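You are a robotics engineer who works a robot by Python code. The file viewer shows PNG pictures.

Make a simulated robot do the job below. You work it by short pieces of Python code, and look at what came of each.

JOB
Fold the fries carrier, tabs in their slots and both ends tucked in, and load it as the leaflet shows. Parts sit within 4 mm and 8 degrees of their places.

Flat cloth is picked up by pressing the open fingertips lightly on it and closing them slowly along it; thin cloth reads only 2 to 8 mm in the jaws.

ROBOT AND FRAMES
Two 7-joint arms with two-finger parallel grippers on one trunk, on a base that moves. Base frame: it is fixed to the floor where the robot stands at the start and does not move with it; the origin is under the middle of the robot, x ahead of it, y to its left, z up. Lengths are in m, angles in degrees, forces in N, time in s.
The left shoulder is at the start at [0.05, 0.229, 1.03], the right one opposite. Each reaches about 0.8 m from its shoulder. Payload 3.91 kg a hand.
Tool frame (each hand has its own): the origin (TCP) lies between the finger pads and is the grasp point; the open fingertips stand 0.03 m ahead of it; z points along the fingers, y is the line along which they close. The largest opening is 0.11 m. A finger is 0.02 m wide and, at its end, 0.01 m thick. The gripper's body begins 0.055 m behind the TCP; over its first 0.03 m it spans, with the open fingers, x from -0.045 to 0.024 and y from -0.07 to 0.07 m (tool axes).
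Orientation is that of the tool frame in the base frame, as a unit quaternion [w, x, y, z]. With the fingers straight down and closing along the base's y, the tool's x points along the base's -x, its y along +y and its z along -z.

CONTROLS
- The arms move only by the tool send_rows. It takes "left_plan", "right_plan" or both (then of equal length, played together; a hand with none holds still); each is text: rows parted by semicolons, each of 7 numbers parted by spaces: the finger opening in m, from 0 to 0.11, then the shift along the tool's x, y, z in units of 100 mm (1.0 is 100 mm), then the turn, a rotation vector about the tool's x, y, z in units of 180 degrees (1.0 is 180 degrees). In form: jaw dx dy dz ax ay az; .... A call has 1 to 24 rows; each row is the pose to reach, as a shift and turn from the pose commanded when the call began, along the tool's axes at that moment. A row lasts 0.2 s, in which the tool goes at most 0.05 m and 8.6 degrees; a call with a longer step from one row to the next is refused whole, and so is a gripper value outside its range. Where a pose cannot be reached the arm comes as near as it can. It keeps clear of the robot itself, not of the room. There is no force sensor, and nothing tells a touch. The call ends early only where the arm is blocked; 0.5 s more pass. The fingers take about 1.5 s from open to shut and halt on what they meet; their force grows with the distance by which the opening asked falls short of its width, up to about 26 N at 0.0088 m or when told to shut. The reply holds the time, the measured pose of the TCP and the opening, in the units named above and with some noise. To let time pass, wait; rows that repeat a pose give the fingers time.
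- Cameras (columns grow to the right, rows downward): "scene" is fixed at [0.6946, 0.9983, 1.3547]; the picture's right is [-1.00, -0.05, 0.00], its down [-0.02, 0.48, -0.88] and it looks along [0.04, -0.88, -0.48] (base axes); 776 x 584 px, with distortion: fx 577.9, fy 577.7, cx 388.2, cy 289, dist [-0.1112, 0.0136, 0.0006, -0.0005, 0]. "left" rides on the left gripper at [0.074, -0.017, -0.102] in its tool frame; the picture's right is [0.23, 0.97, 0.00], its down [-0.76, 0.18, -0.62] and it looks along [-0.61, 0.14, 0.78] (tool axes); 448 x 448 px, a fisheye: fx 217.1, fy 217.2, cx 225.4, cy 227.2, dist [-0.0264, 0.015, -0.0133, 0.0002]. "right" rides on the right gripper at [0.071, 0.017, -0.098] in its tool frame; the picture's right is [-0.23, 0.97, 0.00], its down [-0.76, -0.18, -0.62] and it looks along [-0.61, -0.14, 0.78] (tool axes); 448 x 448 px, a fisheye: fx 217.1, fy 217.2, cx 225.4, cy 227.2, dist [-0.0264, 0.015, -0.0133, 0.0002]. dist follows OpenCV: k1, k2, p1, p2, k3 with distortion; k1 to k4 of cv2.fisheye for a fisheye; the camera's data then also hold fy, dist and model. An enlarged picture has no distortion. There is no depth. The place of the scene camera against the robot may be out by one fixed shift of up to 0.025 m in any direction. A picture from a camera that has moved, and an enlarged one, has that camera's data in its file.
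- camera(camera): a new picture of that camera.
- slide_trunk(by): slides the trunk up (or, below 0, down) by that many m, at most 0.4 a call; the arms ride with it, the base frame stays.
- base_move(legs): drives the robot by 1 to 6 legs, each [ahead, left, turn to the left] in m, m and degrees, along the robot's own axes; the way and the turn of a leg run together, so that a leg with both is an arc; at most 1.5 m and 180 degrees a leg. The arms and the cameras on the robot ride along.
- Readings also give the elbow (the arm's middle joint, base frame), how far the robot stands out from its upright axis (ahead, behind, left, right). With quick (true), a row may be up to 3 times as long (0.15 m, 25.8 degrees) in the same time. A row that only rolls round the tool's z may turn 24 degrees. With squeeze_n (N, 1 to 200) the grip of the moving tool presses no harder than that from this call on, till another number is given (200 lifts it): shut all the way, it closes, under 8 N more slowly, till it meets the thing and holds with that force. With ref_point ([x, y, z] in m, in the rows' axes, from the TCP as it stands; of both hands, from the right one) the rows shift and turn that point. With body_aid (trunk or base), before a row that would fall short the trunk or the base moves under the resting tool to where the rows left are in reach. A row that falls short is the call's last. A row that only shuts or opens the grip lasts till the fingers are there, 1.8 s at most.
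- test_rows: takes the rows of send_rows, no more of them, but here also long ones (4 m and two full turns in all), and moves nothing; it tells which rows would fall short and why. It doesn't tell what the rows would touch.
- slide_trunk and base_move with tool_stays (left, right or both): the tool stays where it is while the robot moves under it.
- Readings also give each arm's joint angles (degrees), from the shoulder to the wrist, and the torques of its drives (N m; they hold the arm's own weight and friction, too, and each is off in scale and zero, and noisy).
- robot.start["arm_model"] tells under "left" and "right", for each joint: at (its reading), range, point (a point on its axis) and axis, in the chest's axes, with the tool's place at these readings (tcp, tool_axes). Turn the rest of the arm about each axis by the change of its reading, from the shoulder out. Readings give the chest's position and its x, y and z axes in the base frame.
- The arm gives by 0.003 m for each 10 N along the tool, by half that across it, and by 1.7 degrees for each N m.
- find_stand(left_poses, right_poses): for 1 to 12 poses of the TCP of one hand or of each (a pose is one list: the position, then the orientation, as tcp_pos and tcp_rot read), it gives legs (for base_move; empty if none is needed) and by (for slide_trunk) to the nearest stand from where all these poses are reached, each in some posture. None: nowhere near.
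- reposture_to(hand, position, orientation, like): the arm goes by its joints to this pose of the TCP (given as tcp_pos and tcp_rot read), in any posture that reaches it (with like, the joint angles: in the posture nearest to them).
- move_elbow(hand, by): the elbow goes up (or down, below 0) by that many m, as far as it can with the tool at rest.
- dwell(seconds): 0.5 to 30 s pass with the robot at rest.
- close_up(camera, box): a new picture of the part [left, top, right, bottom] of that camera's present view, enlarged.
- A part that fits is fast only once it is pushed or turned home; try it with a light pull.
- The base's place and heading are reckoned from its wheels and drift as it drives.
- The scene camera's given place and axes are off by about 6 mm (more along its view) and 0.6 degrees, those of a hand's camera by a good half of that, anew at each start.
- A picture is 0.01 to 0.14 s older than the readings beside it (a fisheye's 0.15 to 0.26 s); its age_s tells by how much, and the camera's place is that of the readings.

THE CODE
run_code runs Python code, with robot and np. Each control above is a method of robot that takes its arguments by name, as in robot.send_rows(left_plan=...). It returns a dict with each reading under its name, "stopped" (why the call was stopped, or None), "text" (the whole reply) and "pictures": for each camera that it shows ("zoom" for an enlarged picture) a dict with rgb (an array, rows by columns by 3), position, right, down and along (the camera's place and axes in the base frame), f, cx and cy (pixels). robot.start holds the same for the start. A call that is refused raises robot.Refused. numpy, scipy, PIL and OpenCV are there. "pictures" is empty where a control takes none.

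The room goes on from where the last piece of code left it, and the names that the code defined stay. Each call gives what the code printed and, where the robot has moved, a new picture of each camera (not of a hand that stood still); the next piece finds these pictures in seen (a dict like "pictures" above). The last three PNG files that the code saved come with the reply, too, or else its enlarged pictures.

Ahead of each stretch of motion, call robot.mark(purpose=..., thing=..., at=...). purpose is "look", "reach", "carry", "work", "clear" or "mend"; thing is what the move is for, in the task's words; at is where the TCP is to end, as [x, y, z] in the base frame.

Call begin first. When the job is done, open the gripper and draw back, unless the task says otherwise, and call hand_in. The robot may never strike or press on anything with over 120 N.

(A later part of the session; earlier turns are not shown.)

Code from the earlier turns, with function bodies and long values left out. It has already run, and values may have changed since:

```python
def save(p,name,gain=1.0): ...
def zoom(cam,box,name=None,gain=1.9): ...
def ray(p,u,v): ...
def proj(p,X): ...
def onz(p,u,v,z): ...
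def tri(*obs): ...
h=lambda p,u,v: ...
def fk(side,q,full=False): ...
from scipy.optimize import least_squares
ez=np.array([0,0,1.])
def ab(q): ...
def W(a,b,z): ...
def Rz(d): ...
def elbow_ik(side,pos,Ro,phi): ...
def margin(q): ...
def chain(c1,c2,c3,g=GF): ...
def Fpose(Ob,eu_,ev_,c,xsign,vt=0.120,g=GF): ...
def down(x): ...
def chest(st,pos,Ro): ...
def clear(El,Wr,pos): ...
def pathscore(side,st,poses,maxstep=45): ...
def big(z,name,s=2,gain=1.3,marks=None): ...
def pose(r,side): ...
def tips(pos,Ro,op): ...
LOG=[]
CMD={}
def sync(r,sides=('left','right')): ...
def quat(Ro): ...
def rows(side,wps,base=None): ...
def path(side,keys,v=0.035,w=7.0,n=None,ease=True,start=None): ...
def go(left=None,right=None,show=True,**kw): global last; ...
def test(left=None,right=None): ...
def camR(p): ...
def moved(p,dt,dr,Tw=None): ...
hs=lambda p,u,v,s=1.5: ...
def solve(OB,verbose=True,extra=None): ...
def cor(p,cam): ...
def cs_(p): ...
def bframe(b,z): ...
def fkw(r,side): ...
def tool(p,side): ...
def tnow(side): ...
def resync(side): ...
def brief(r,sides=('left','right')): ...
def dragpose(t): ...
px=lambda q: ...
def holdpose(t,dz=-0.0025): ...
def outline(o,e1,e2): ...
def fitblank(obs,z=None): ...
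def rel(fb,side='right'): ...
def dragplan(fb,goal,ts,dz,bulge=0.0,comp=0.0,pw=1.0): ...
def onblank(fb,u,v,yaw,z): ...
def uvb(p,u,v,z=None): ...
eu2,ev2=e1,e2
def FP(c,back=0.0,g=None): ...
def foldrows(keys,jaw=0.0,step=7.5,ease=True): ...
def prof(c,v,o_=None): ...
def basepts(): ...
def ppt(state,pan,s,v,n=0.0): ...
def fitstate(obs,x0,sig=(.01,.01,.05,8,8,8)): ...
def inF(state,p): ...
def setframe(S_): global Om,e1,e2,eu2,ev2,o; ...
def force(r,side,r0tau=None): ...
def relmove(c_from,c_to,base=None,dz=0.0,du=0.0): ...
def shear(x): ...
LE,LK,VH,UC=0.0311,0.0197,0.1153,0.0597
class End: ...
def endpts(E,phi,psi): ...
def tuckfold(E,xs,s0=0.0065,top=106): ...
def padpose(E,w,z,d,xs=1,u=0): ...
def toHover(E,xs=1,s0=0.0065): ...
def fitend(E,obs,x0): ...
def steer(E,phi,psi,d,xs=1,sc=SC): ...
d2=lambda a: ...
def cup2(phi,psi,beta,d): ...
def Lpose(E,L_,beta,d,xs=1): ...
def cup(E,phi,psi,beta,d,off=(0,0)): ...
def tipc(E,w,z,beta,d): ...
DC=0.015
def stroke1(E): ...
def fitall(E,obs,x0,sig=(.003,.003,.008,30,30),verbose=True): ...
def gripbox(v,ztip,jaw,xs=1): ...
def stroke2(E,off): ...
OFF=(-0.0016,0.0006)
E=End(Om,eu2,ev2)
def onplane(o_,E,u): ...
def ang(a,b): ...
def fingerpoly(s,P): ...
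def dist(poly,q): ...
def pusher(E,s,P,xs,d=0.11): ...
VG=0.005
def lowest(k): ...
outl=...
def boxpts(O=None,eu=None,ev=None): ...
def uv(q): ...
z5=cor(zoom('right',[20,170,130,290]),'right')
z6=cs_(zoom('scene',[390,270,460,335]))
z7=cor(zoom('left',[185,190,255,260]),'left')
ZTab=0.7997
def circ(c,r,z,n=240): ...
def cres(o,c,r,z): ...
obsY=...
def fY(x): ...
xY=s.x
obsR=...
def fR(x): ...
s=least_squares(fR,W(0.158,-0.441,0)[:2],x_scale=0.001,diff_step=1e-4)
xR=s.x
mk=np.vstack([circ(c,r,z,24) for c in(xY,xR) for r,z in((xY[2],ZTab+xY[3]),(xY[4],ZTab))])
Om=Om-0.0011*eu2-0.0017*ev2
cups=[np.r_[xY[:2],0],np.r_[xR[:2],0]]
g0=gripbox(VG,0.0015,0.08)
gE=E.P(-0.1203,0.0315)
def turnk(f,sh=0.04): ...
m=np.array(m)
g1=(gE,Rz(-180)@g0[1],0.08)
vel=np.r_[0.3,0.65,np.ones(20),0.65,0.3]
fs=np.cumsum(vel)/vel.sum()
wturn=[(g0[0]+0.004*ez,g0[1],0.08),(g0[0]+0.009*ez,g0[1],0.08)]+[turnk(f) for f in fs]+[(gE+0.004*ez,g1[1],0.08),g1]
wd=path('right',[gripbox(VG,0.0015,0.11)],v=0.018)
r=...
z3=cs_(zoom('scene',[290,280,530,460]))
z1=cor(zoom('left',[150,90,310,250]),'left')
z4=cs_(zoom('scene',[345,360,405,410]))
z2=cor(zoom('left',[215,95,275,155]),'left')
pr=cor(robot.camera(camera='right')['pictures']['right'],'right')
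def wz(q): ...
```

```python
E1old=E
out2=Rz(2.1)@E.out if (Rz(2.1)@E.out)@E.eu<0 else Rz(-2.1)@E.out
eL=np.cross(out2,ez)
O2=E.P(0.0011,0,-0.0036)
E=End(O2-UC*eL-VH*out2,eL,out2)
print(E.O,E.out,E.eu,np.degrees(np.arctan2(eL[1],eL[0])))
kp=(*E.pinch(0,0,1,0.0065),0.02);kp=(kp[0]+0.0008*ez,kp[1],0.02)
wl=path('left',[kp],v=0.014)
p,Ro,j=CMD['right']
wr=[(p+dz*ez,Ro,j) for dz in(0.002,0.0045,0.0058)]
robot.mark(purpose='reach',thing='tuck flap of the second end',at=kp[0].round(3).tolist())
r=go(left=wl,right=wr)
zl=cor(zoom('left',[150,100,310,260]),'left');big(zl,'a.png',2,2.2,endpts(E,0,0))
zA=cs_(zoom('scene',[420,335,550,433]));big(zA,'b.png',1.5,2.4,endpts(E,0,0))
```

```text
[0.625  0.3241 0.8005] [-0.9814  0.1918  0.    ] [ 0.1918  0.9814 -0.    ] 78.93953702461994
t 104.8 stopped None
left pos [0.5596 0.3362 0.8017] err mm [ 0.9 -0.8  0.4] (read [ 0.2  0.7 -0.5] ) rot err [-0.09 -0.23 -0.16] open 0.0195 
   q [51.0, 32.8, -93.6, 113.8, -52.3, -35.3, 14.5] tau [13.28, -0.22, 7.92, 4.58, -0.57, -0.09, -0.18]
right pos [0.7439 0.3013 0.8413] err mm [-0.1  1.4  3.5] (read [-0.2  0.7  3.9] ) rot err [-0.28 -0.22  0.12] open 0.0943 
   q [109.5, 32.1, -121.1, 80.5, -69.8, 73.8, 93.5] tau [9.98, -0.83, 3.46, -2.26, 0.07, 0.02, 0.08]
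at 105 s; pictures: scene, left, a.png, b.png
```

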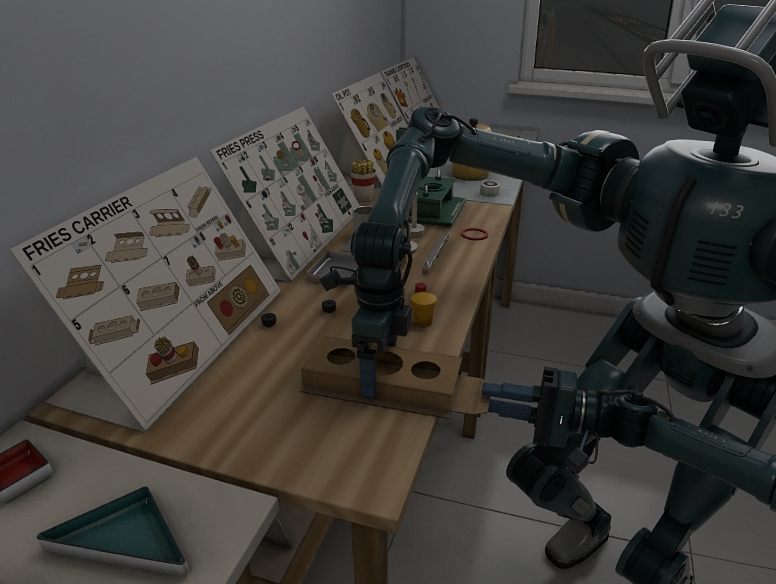

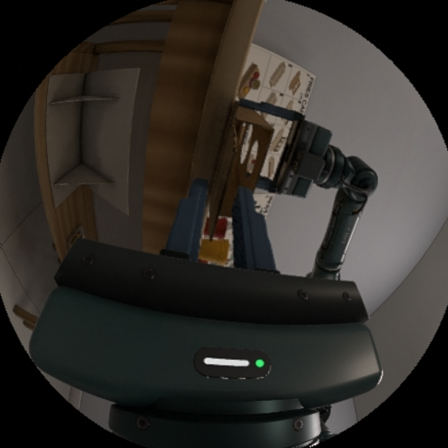

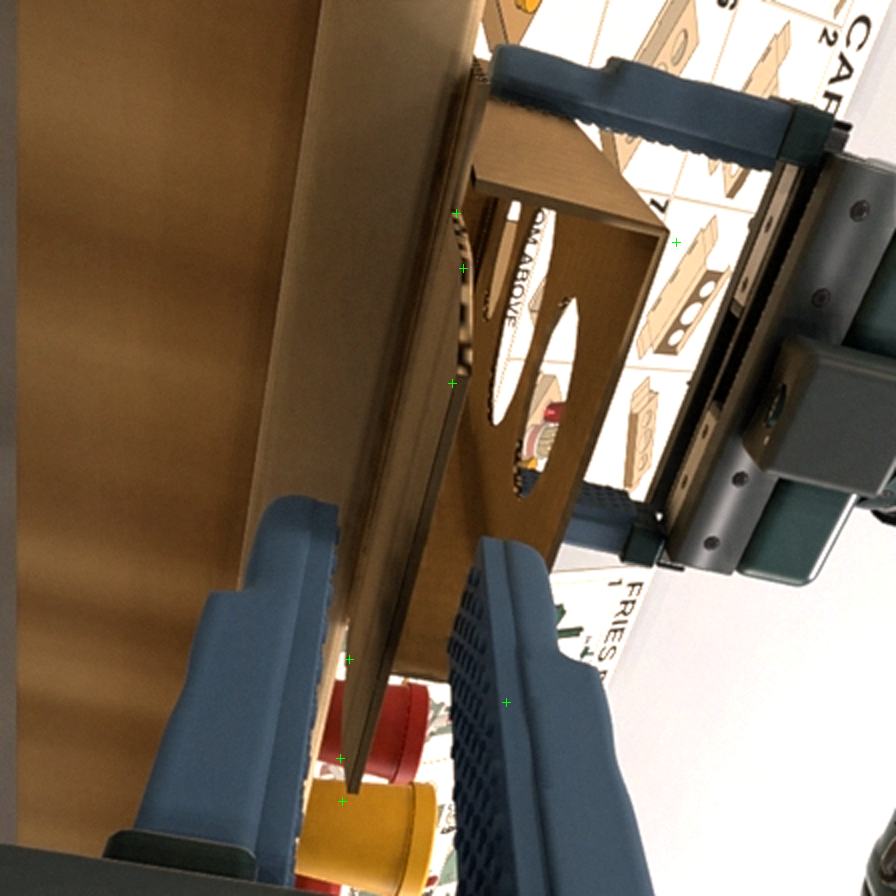

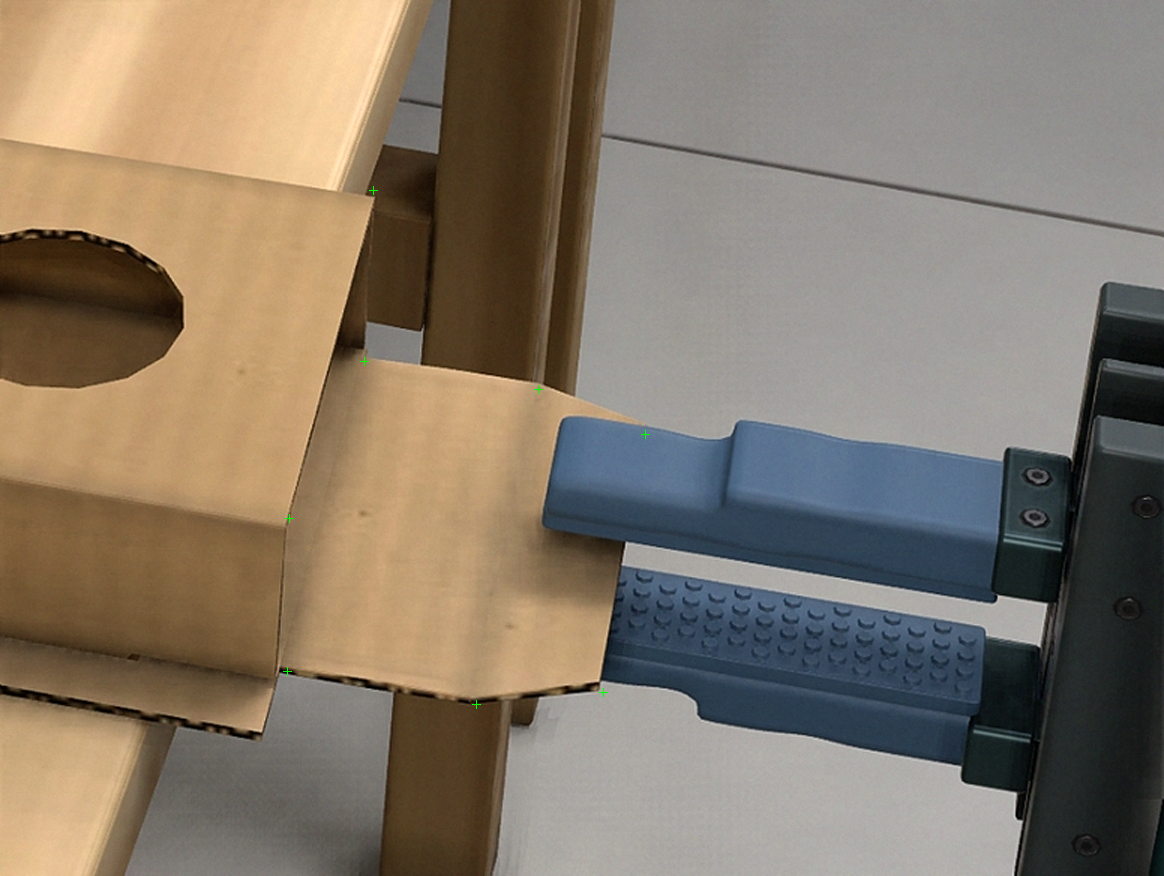

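```python
wp=tuckfold(E,1,top=103)
p,Ro,j=wp[-1]
up=-Ro[:,2]
lift=[(p,Ro,0.008),(p+0.007*up,Ro,0.008),(p+0.018*up+0.002*E.out,Ro,0.008)]
pre=cup(E,0,92,-10,DC,(0.006,-0.002))
back=path('left',[tipc(E,0.044,0.030,70,DC),tipc(E,0.053,0.016,25,DC),tipc(E,0.046,0.007,0,DC),pre],start=lift[-1],v=0.02,w=8.3)
# finger corners against the standing tuck (w 31..35, z<20.5) and body against the right hand
for k in lift+back:
    P_,Rk,jk=k;c=[P_+Rk@np.array([0,y*(jk/2+e),0.03])-E.O for y in(-1,1) for e in(0,.01)]
    print([(round(1000*q@E.out),round(1000*q[2])) for q in c],end=' | ')
print()
print('body min w',min((p+Ro@np.array([0,y,z])-E.O)@E.out for y in(-.062,.062) for z in(-.055,-.118)),'right box face',(CMD['right'][0]-E.O)@E.out+0.045)
print(test(left=wp+lift));print(len(wp),len(back))
robot.mark(purpose='work',thing='fold the tuck flap of the second end',at=wp[-1][0].round(3).tolist())
r=go(left=wp)
zl=cor(zoom('left',[130,100,330,280]),'left');big(zl,'a.png',2,1.8,endpts(E,0,103))
zA=cs_(zoom('scene',[380,280,560,433]));big(zA,'b.png',1.5,2.4,endpts(E,0,103))
```

```text
[(34, 7), (43, 9), (26, 5), (16, 3)] | [(32, 14), (42, 16), (24, 12), (14, 10)] | [(31, 25), (41, 27), (24, 23), (14, 21)] | [(34, 26), (44, 27), (25, 24), (15, 22)] | [(38, 27), (48, 27), (28, 26), (18, 25)] | [(43, 27), (53, 27), (32, 28), (22, 29)] | [(48, 27), (58, 25), (35, 30), (25, 32)] | [(51, 27), (60, 24), (37, 32), (27, 36)] | [(53, 27), (62, 22), (40, 34), (31, 38)] | [(55, 24), (63, 18), (43, 33), (35, 38)] | [(57, 20), (64, 13), (46, 30), (39, 37)] | [(58, 16), (64, 8), (49, 27), (42, 35)] | [(58, 11), (63, 3), (50, 24), (45, 33)] | [(55, 8), (59, -1), (50, 22), (46, 31)] | [(52, 5), (55, -5), (49, 20), (46, 29)] | [(49, 2), (50, -8), (47, 17), (46, 27)] | [(45, -1), (45, -11), (46, 14), (46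, 24)] | [(39, -2), (37, -12), (40, 13), (42, 23)] | [(35, -3), (33, -13), (37, 12), (39, 22)] | 
body min w -0.06406588191281179 right box face -0.07645038435607247
every row is in reach
15 16
t 108.6 stopped None
left pos [0.6018 0.3277 0.8357] err mm [-0.7 -0.7 -0.3] (read [-1.2  1.  -0.4] ) rot err [-0.03 -0.   -0.26] open 0.0011 
   q [100.7, -14.3, -110.8, 56.7, 115.6, -89.5, -74.9] tau [18.5, 3.2, 6.04, -3.41, -0.09, -0.19, 0.17]
at 109 s; pictures: scene, left, a.png, b.png
```

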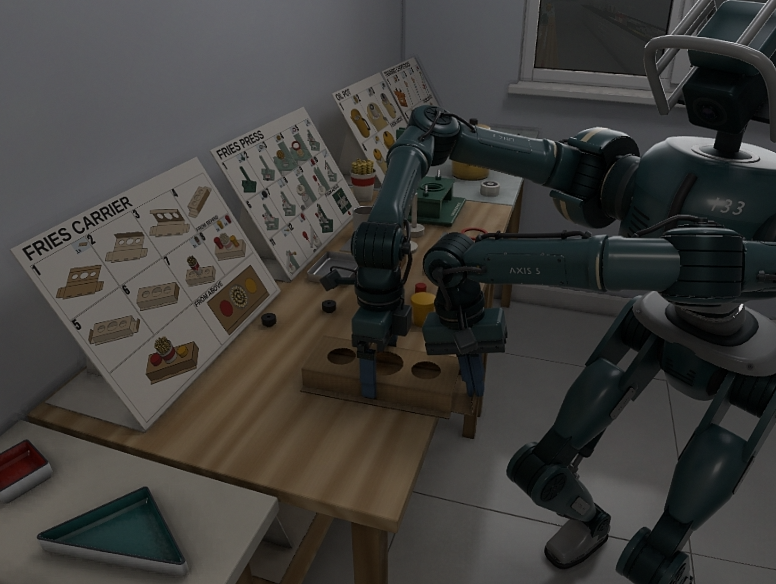

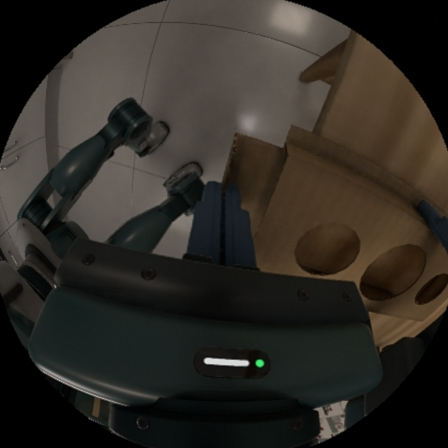

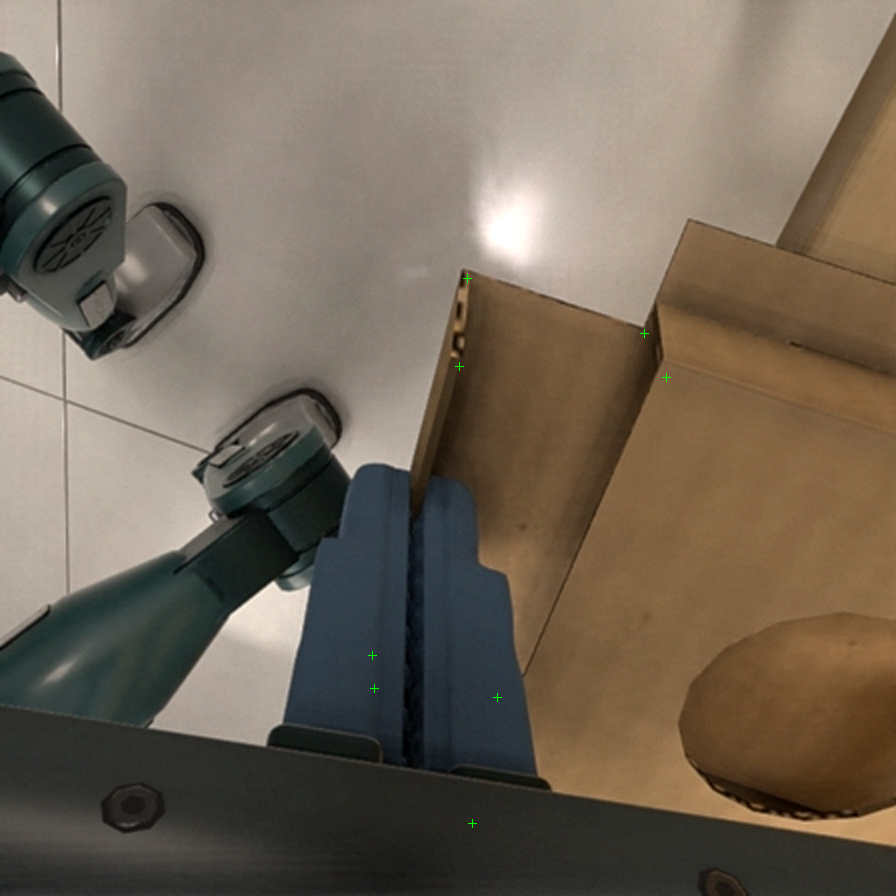

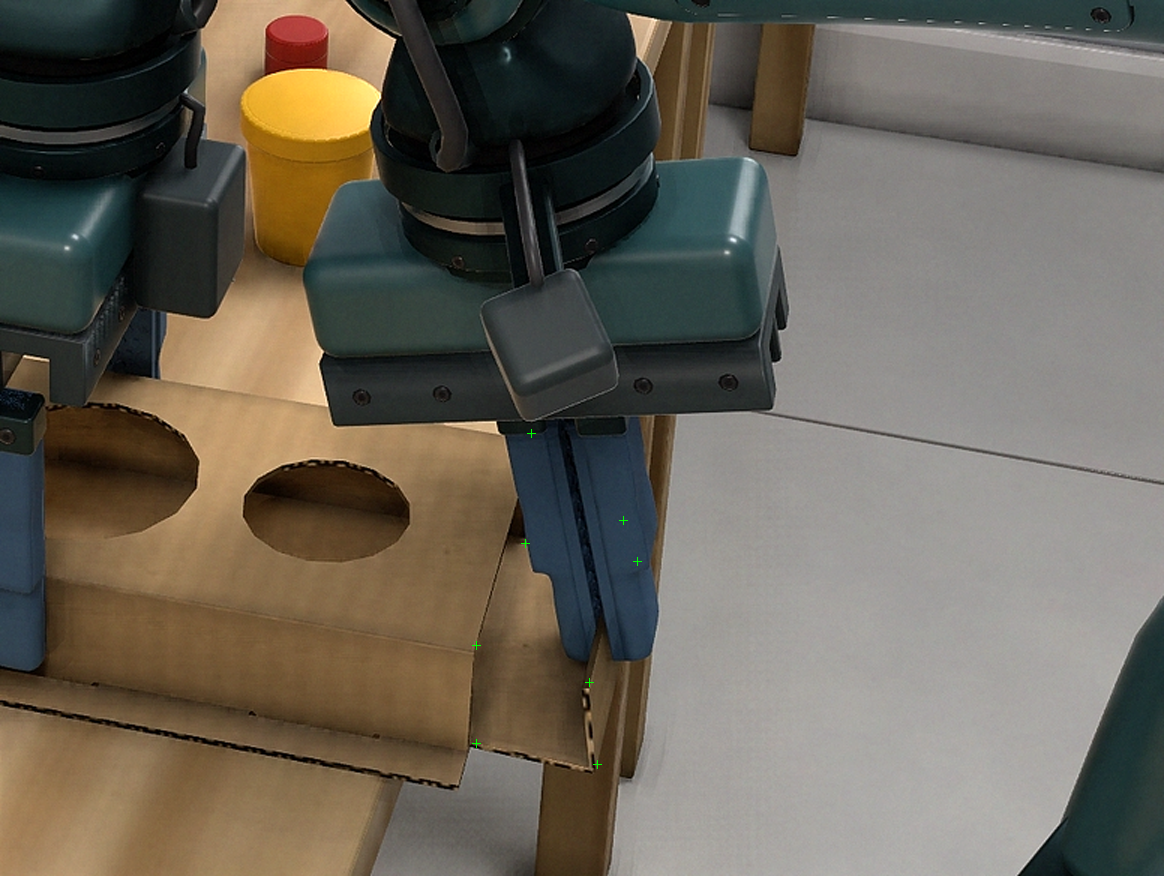

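```python
print(test(left=lift+back))
robot.mark(purpose='reach',thing='corner of the second end flap',at=pre[0].round(3).tolist())
r=go(left=lift+back)
zl=cor(zoom('left',[150,100,310,260]),'left');big(zl,'a.png',2,2.2,endpts(E,0,88))
zA=cs_(zoom('scene',[420,345,530,428]));big(zA,'b.png',1.5,2.8,endpts(E,0,88)+tips(*CMD['left']))
```

```text
every row is in reach
t 113.1 stopped None
left pos [0.5604 0.3345 0.7986] err mm [-0.1 -2.2 -1.2] (read [ 0.1 -0.5 -0. ] ) rot err [0.01 0.02 0.09] open 0.0149 
   q [48.8, 30.6, -96.0, 107.5, -75.7, -40.2, 33.7] tau [12.58, -0.53, 7.65, 4.49, -0.6, -0.44, -0.26]
at 113 s; pictures: scene, left, a.png, b.png
```

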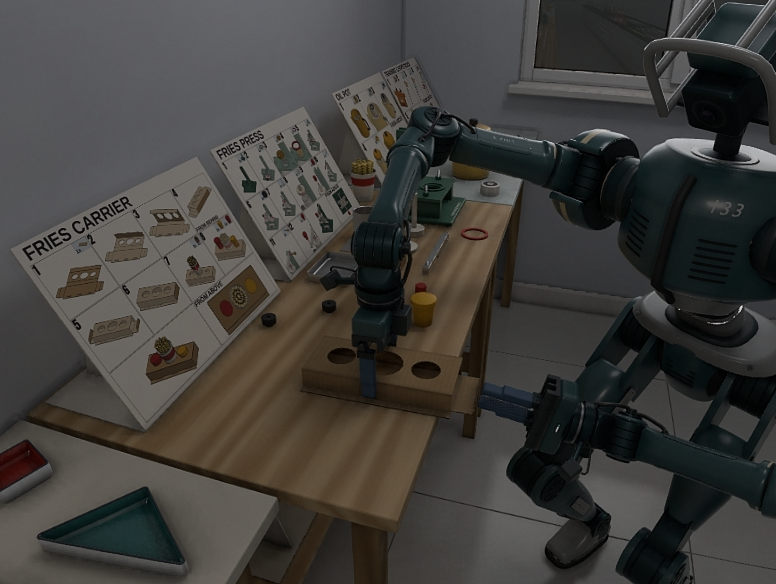

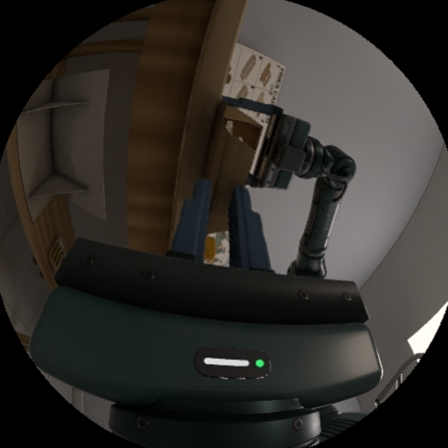

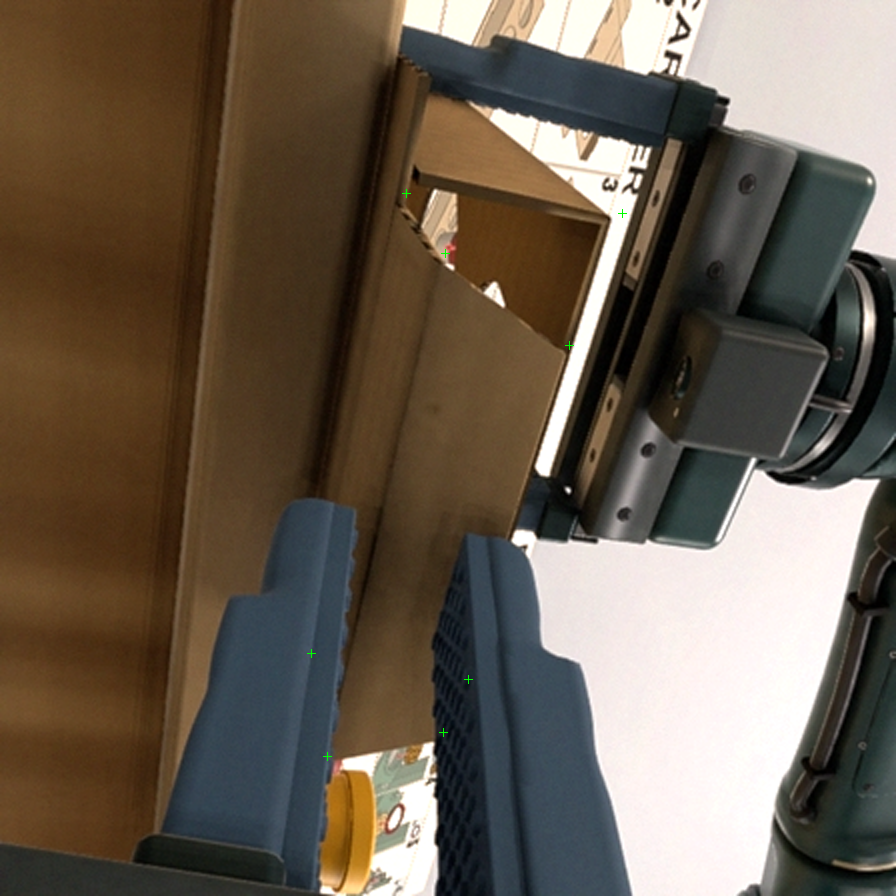

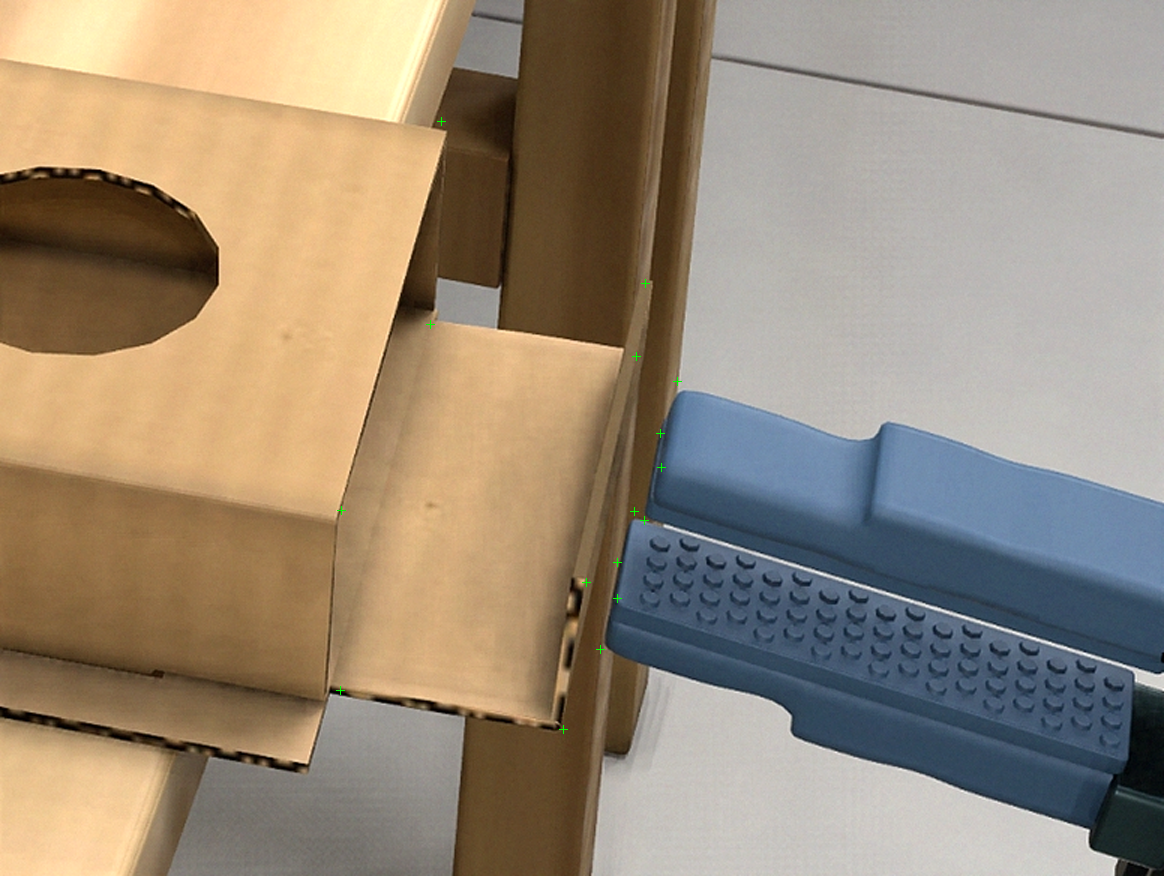

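```python
OF=np.array(OFF)
seq=[((0,92,-10),(0.0005,-0.0018)),((0,98,-10),(-0.0008,-0.0008)),((4,101,-8),(-0.0012,0)),((12,104,-3),(-0.0014,0)),((22,107,4),(-0.0015,0.0002)),((32,110,11),OF),((42,114,17),OF),((50,117,21),OF),((54,117.5,22),OF)]
wp=[cup(E,*c,DC,o) for c,o in seq]
for c,o in seq:
    L_,U,sL,sU,tp=cup2(*c,DC);print(c,'sL %.1f sU %.1f'%(sL*1000,sU*1000),'tip',(tp*1000).round(1))
robot.mark(purpose='work',thing='tuck in the second end',at=wp[-1][0].round(3).tolist())
r=go(left=wp)
zl=cor(zoom('left',[170,100,310,240]),'left');big(zl,'a.png',2,2.0,endpts(E,54,117.5))
zA=cs_(zoom('scene',[400,345,510,428]));big(zA,'b.png',1.5,2.8,endpts(E,54,117.5))
print(r['right_tcp_pos'],r['right_joint torques'])
```

```text
(0, 92, -10) sL 28.8 sU 14.0 tip [31.2 19.7]
(0, 98, -10) sL 27.3 sU 14.0 tip [29.2 19.6]
(4, 101, -8) sL 26.1 sU 14.0 tip [26.7 21.4]
(12, 104, -3) sL 24.6 sU 13.9 tip [22.5 24.5]
(22, 107, 4) sL 23.2 sU 13.8 tip [17.1 27.5]
(32, 110, 11) sL 21.8 sU 13.8 tip [11.3 29.2]
(42, 114, 17) sL 19.9 sU 13.6 tip [ 5.4 29.6]
(50, 117, 21) sL 18.4 sU 13.4 tip [ 1. 29.]
(54, 117.5, 22) sL 17.8 sU 13.0 tip [-1.1 28.9]
t 115.2 stopped None
left pos [0.5904 0.3289 0.833 ] err mm [-0.7 -1.8 -0.2] (read [-1.5 -0.4  0.4] ) rot err [ 0.14 -0.14 -0.27] open 0.0153 
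   q [82.1, 24.8, -107.0, 116.8, 0.7, -42.6, -2.4] tau [15.37, -0.89, 9.27, 0.4, -0.62, 0.05, -0.11]
[0.744, 0.3014, 0.8411] [10.93, -1.94, 4.07, -1.7, 0.23, 0.03, -0.01]
at 115 s; pictures: scene, left, a.png, b.png
```

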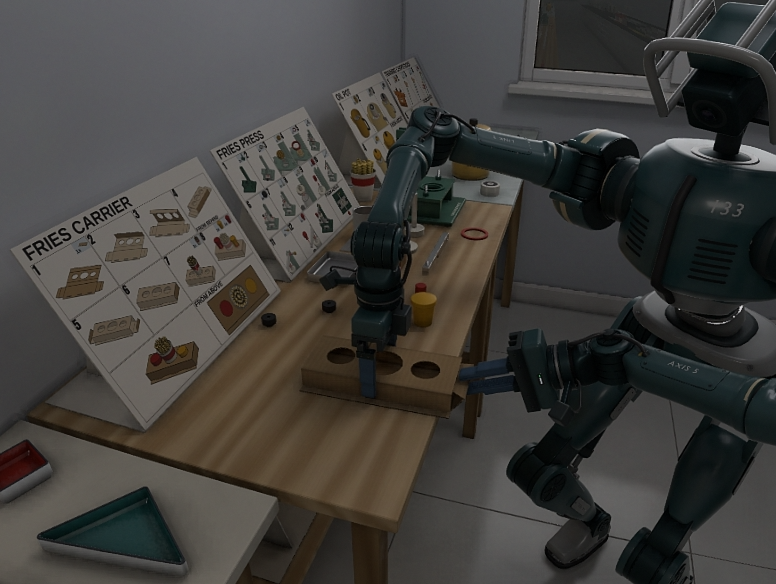

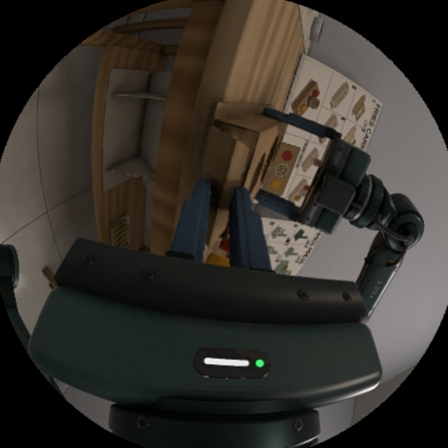

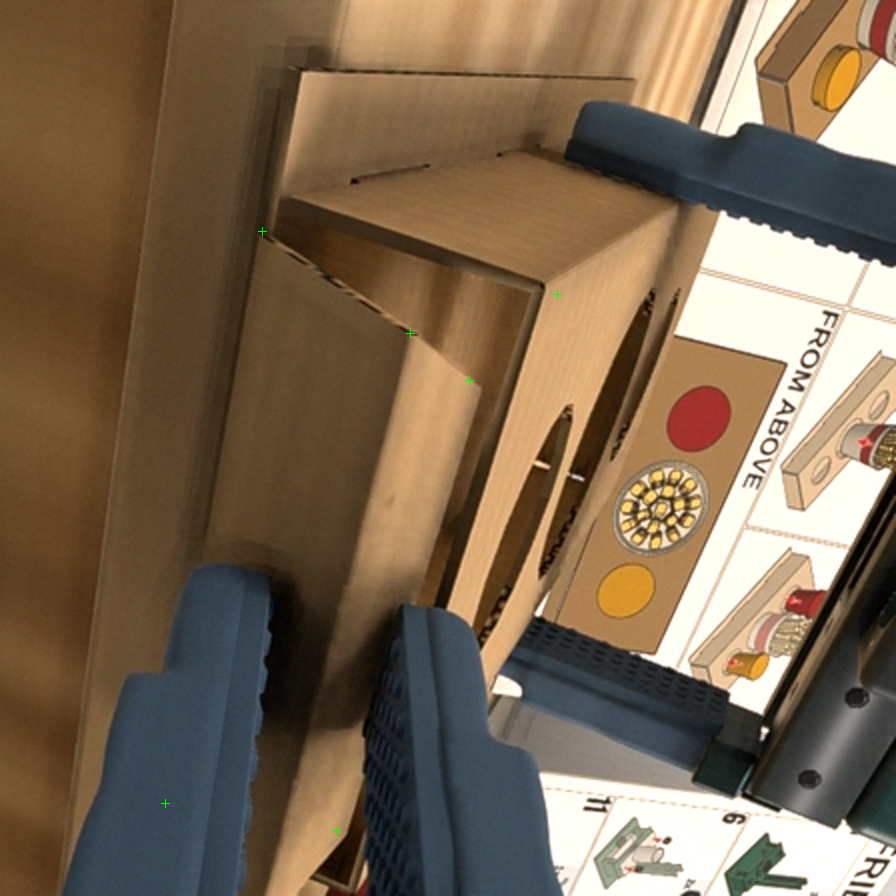

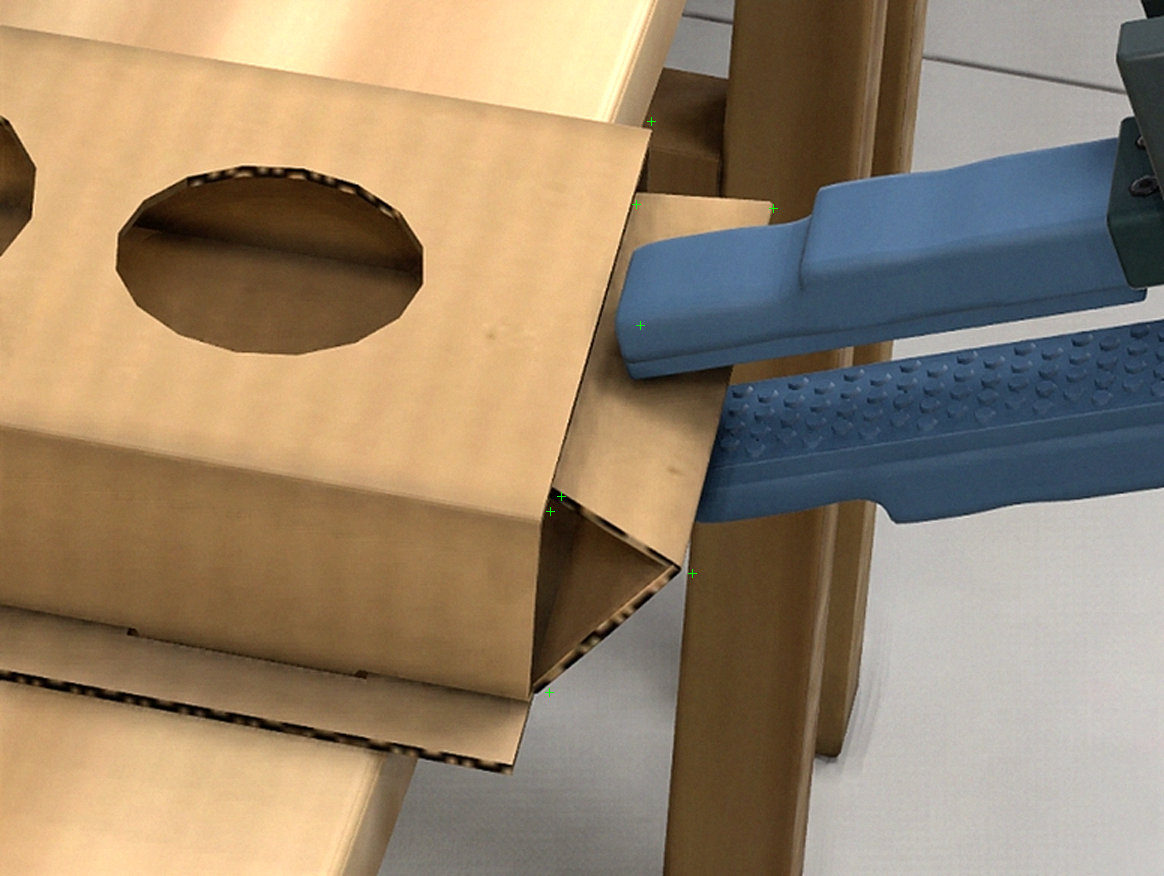

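```python
for nm,o1,o2 in (('top corner',hs(zA,541,519),h(zl,543,285)),('hinge out',hs(zA,681,569),h(zl,412,336)),('tip out',hs(zA,553,488),h(zl,481,385)),('wall hinge',hs(zA,537,694),h(zl,260,236)),('U',hs(zA,633,379),h(zl,403,605))):
    q,e=tri(o1,o2);print(nm,wz(q),np.round(np.array(e)*1000,1))
print([np.round(np.array(v)*1000,1) for v in cup2(54,117.5,22,DC)[:2]])
print(wz(onz(*hs(zA,649,128),E.O[2]+0.034)))
```

```text
top corner [-2.3 46.6 33. ] [0.2 0.2]
hinge out [16.7 42.1 25. ] [0. 0.]
tip out [-2.4 34.5 29.3] [0.2 0.2]
wall hinge [-1.8 42.  -1.1] [0.2 0.2]
U [ 4.8  8.  29.3] [0.1 0.1]
[array([11.1, 14. ]), array([ 5.5, 27.9])]
[ -1.2 -45.9  34. ]
at 115 s; pictures: none, as the robot has not moved
```

```python
p,Ro,j=CMD['left'];o_=E.out
wp=[(p+dw*o_+dz*ez,Ro,j) for dw,dz in ((-0.0015,-0.0005),(-0.0035,-0.0006),(-0.0047,-0.0004),(-0.0047,0.0003),(-0.0047,0.003),(-0.0048,0.007),(-0.0058,0.0092),(-0.0085,0.0095),(-0.0103,0.0095))]
robot.mark(purpose='work',thing='tuck in the second end',at=wp[-1][0].round(3).tolist())
r=go(left=wp)
zl=cor(zoom('left',[170,100,310,240]),'left');big(zl,'a.png',2,2.0)
zA=cs_(zoom('scene',[400,345,510,428]));big(zA,'b.png',1.5,2.8)
print(r['right_tcp_pos'],r['right_joint torques'])
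```

```text
t 117.6 stopped None
left pos [0.6008 0.3284 0.8421] err mm [-0.4 -0.3 -0.6] (read [-1.8  0.2  0.8] ) rot err [ 0.18 -0.09 -0.26] open 0.0154 
   q [83.6, 23.4, -106.4, 115.4, 3.2, -42.2, -2.7] tau [17.48, -0.81, 11.21, -0.79, -1.01, 0.08, -0.21]
[0.7445, 0.3009, 0.8413] [10.44, -2.15, 4.53, -1.41, 0.5, -0.14, -0.14]
at 118 s; pictures: scene, left, a.png, b.png
```

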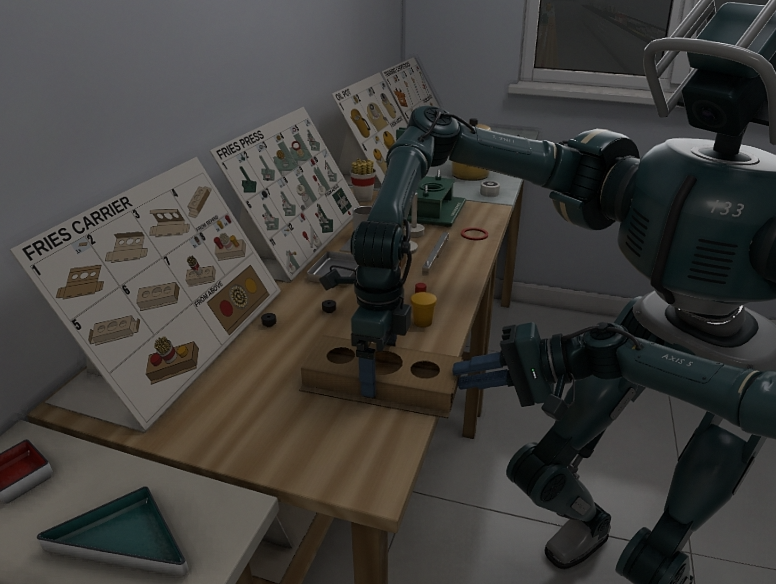

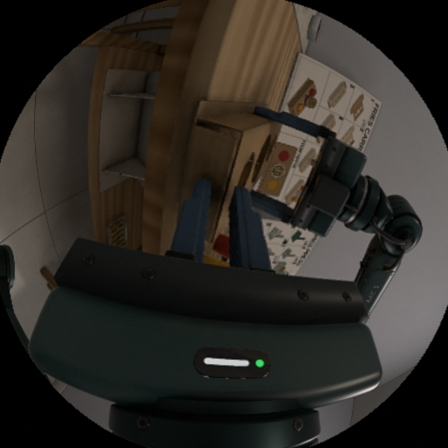

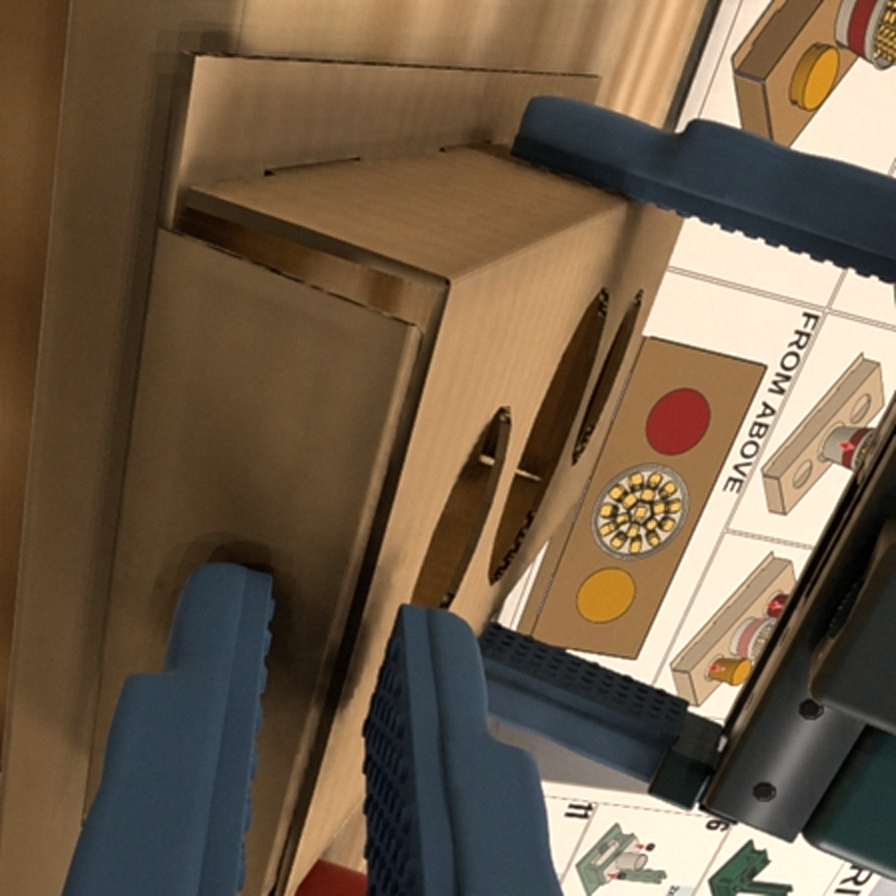

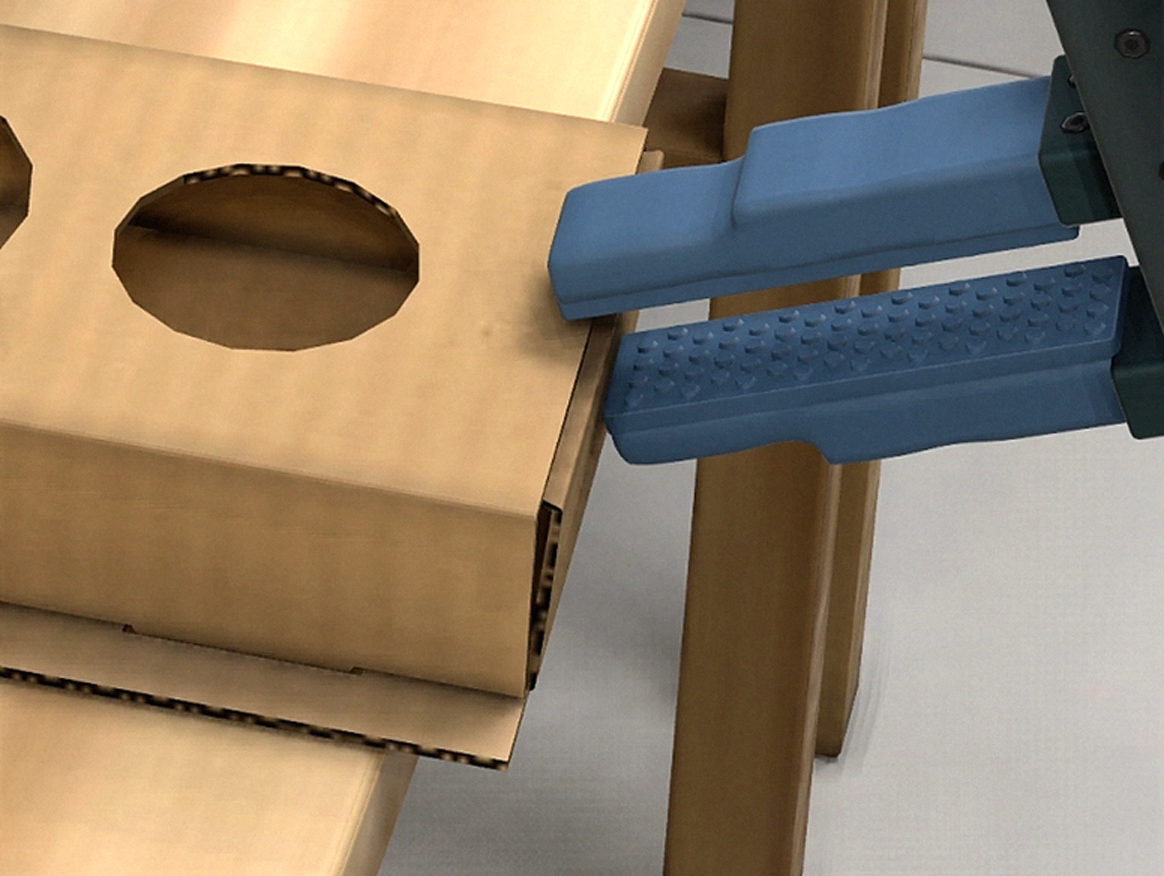

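```python
Q={}
for nm,o1,o2 in (('top corner',hs(zA,537,515),h(zl,450,280)),('hinge out',hs(zA,562,512),h(zl,404,324)),('wall hinge',hs(zA,536,689),h(zl,160,229)),('F bottom',hs(zA,526,695),h(zl,188,189))):
    q,e=tri(o1,o2);Q[nm]=wz(q);print(nm,wz(q),np.round(np.array(e)*1000,1))
print('phi',ang(Q['wall hinge'][[0,2]],Q['hinge out'][[0,2]]),'F edge',ang(Q['F bottom'][[0,2]],Q['top corner'][[0,2]]))
print(onplane(hs(zA,664,154),E,-0.0428)*1000,onplane(hs(zA,647,128),E,-0.0466)*1000)
```

```text
top corner [-2.8 47.5 34.2] [0.3 0.3]
hinge out [-0.  42.6 31.3] [0.3 0.3]
wall hinge [-1.9 42.9  0.4] [0. 0.]
F bottom [-2.6 47.6  2.9] [0.1 0.1]
phi 86.48138853466281 F edge 90.36610223483135
[ 1.6182 31.9519] [-1.5674 33.4457]
at 118 s; pictures: none, as the robot has not moved
```

```python
zF=cs_(zoom('scene',[310,120,470,240]));big(zF,'a.png',1.5,2.2)
zG=cs_(zoom('scene',[335,150,395,210]));big(zG,'b.png',1.5,2.4)
zL=cs_(zoom('scene',[110,200,290,400]));big(zL,'c.png',1.5,1.9)
print([ (r_['t'],list(r_['pictures'])) for r_ in LOG[-9:]])
```

```text
[(94.5, []), (97.0, []), (100.2, []), (103.4, []), (104.8, []), (108.6, []), (113.1, []), (115.2, []), (117.6, [])]
at 118 s; pictures: a.png, b.png, c.png
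```

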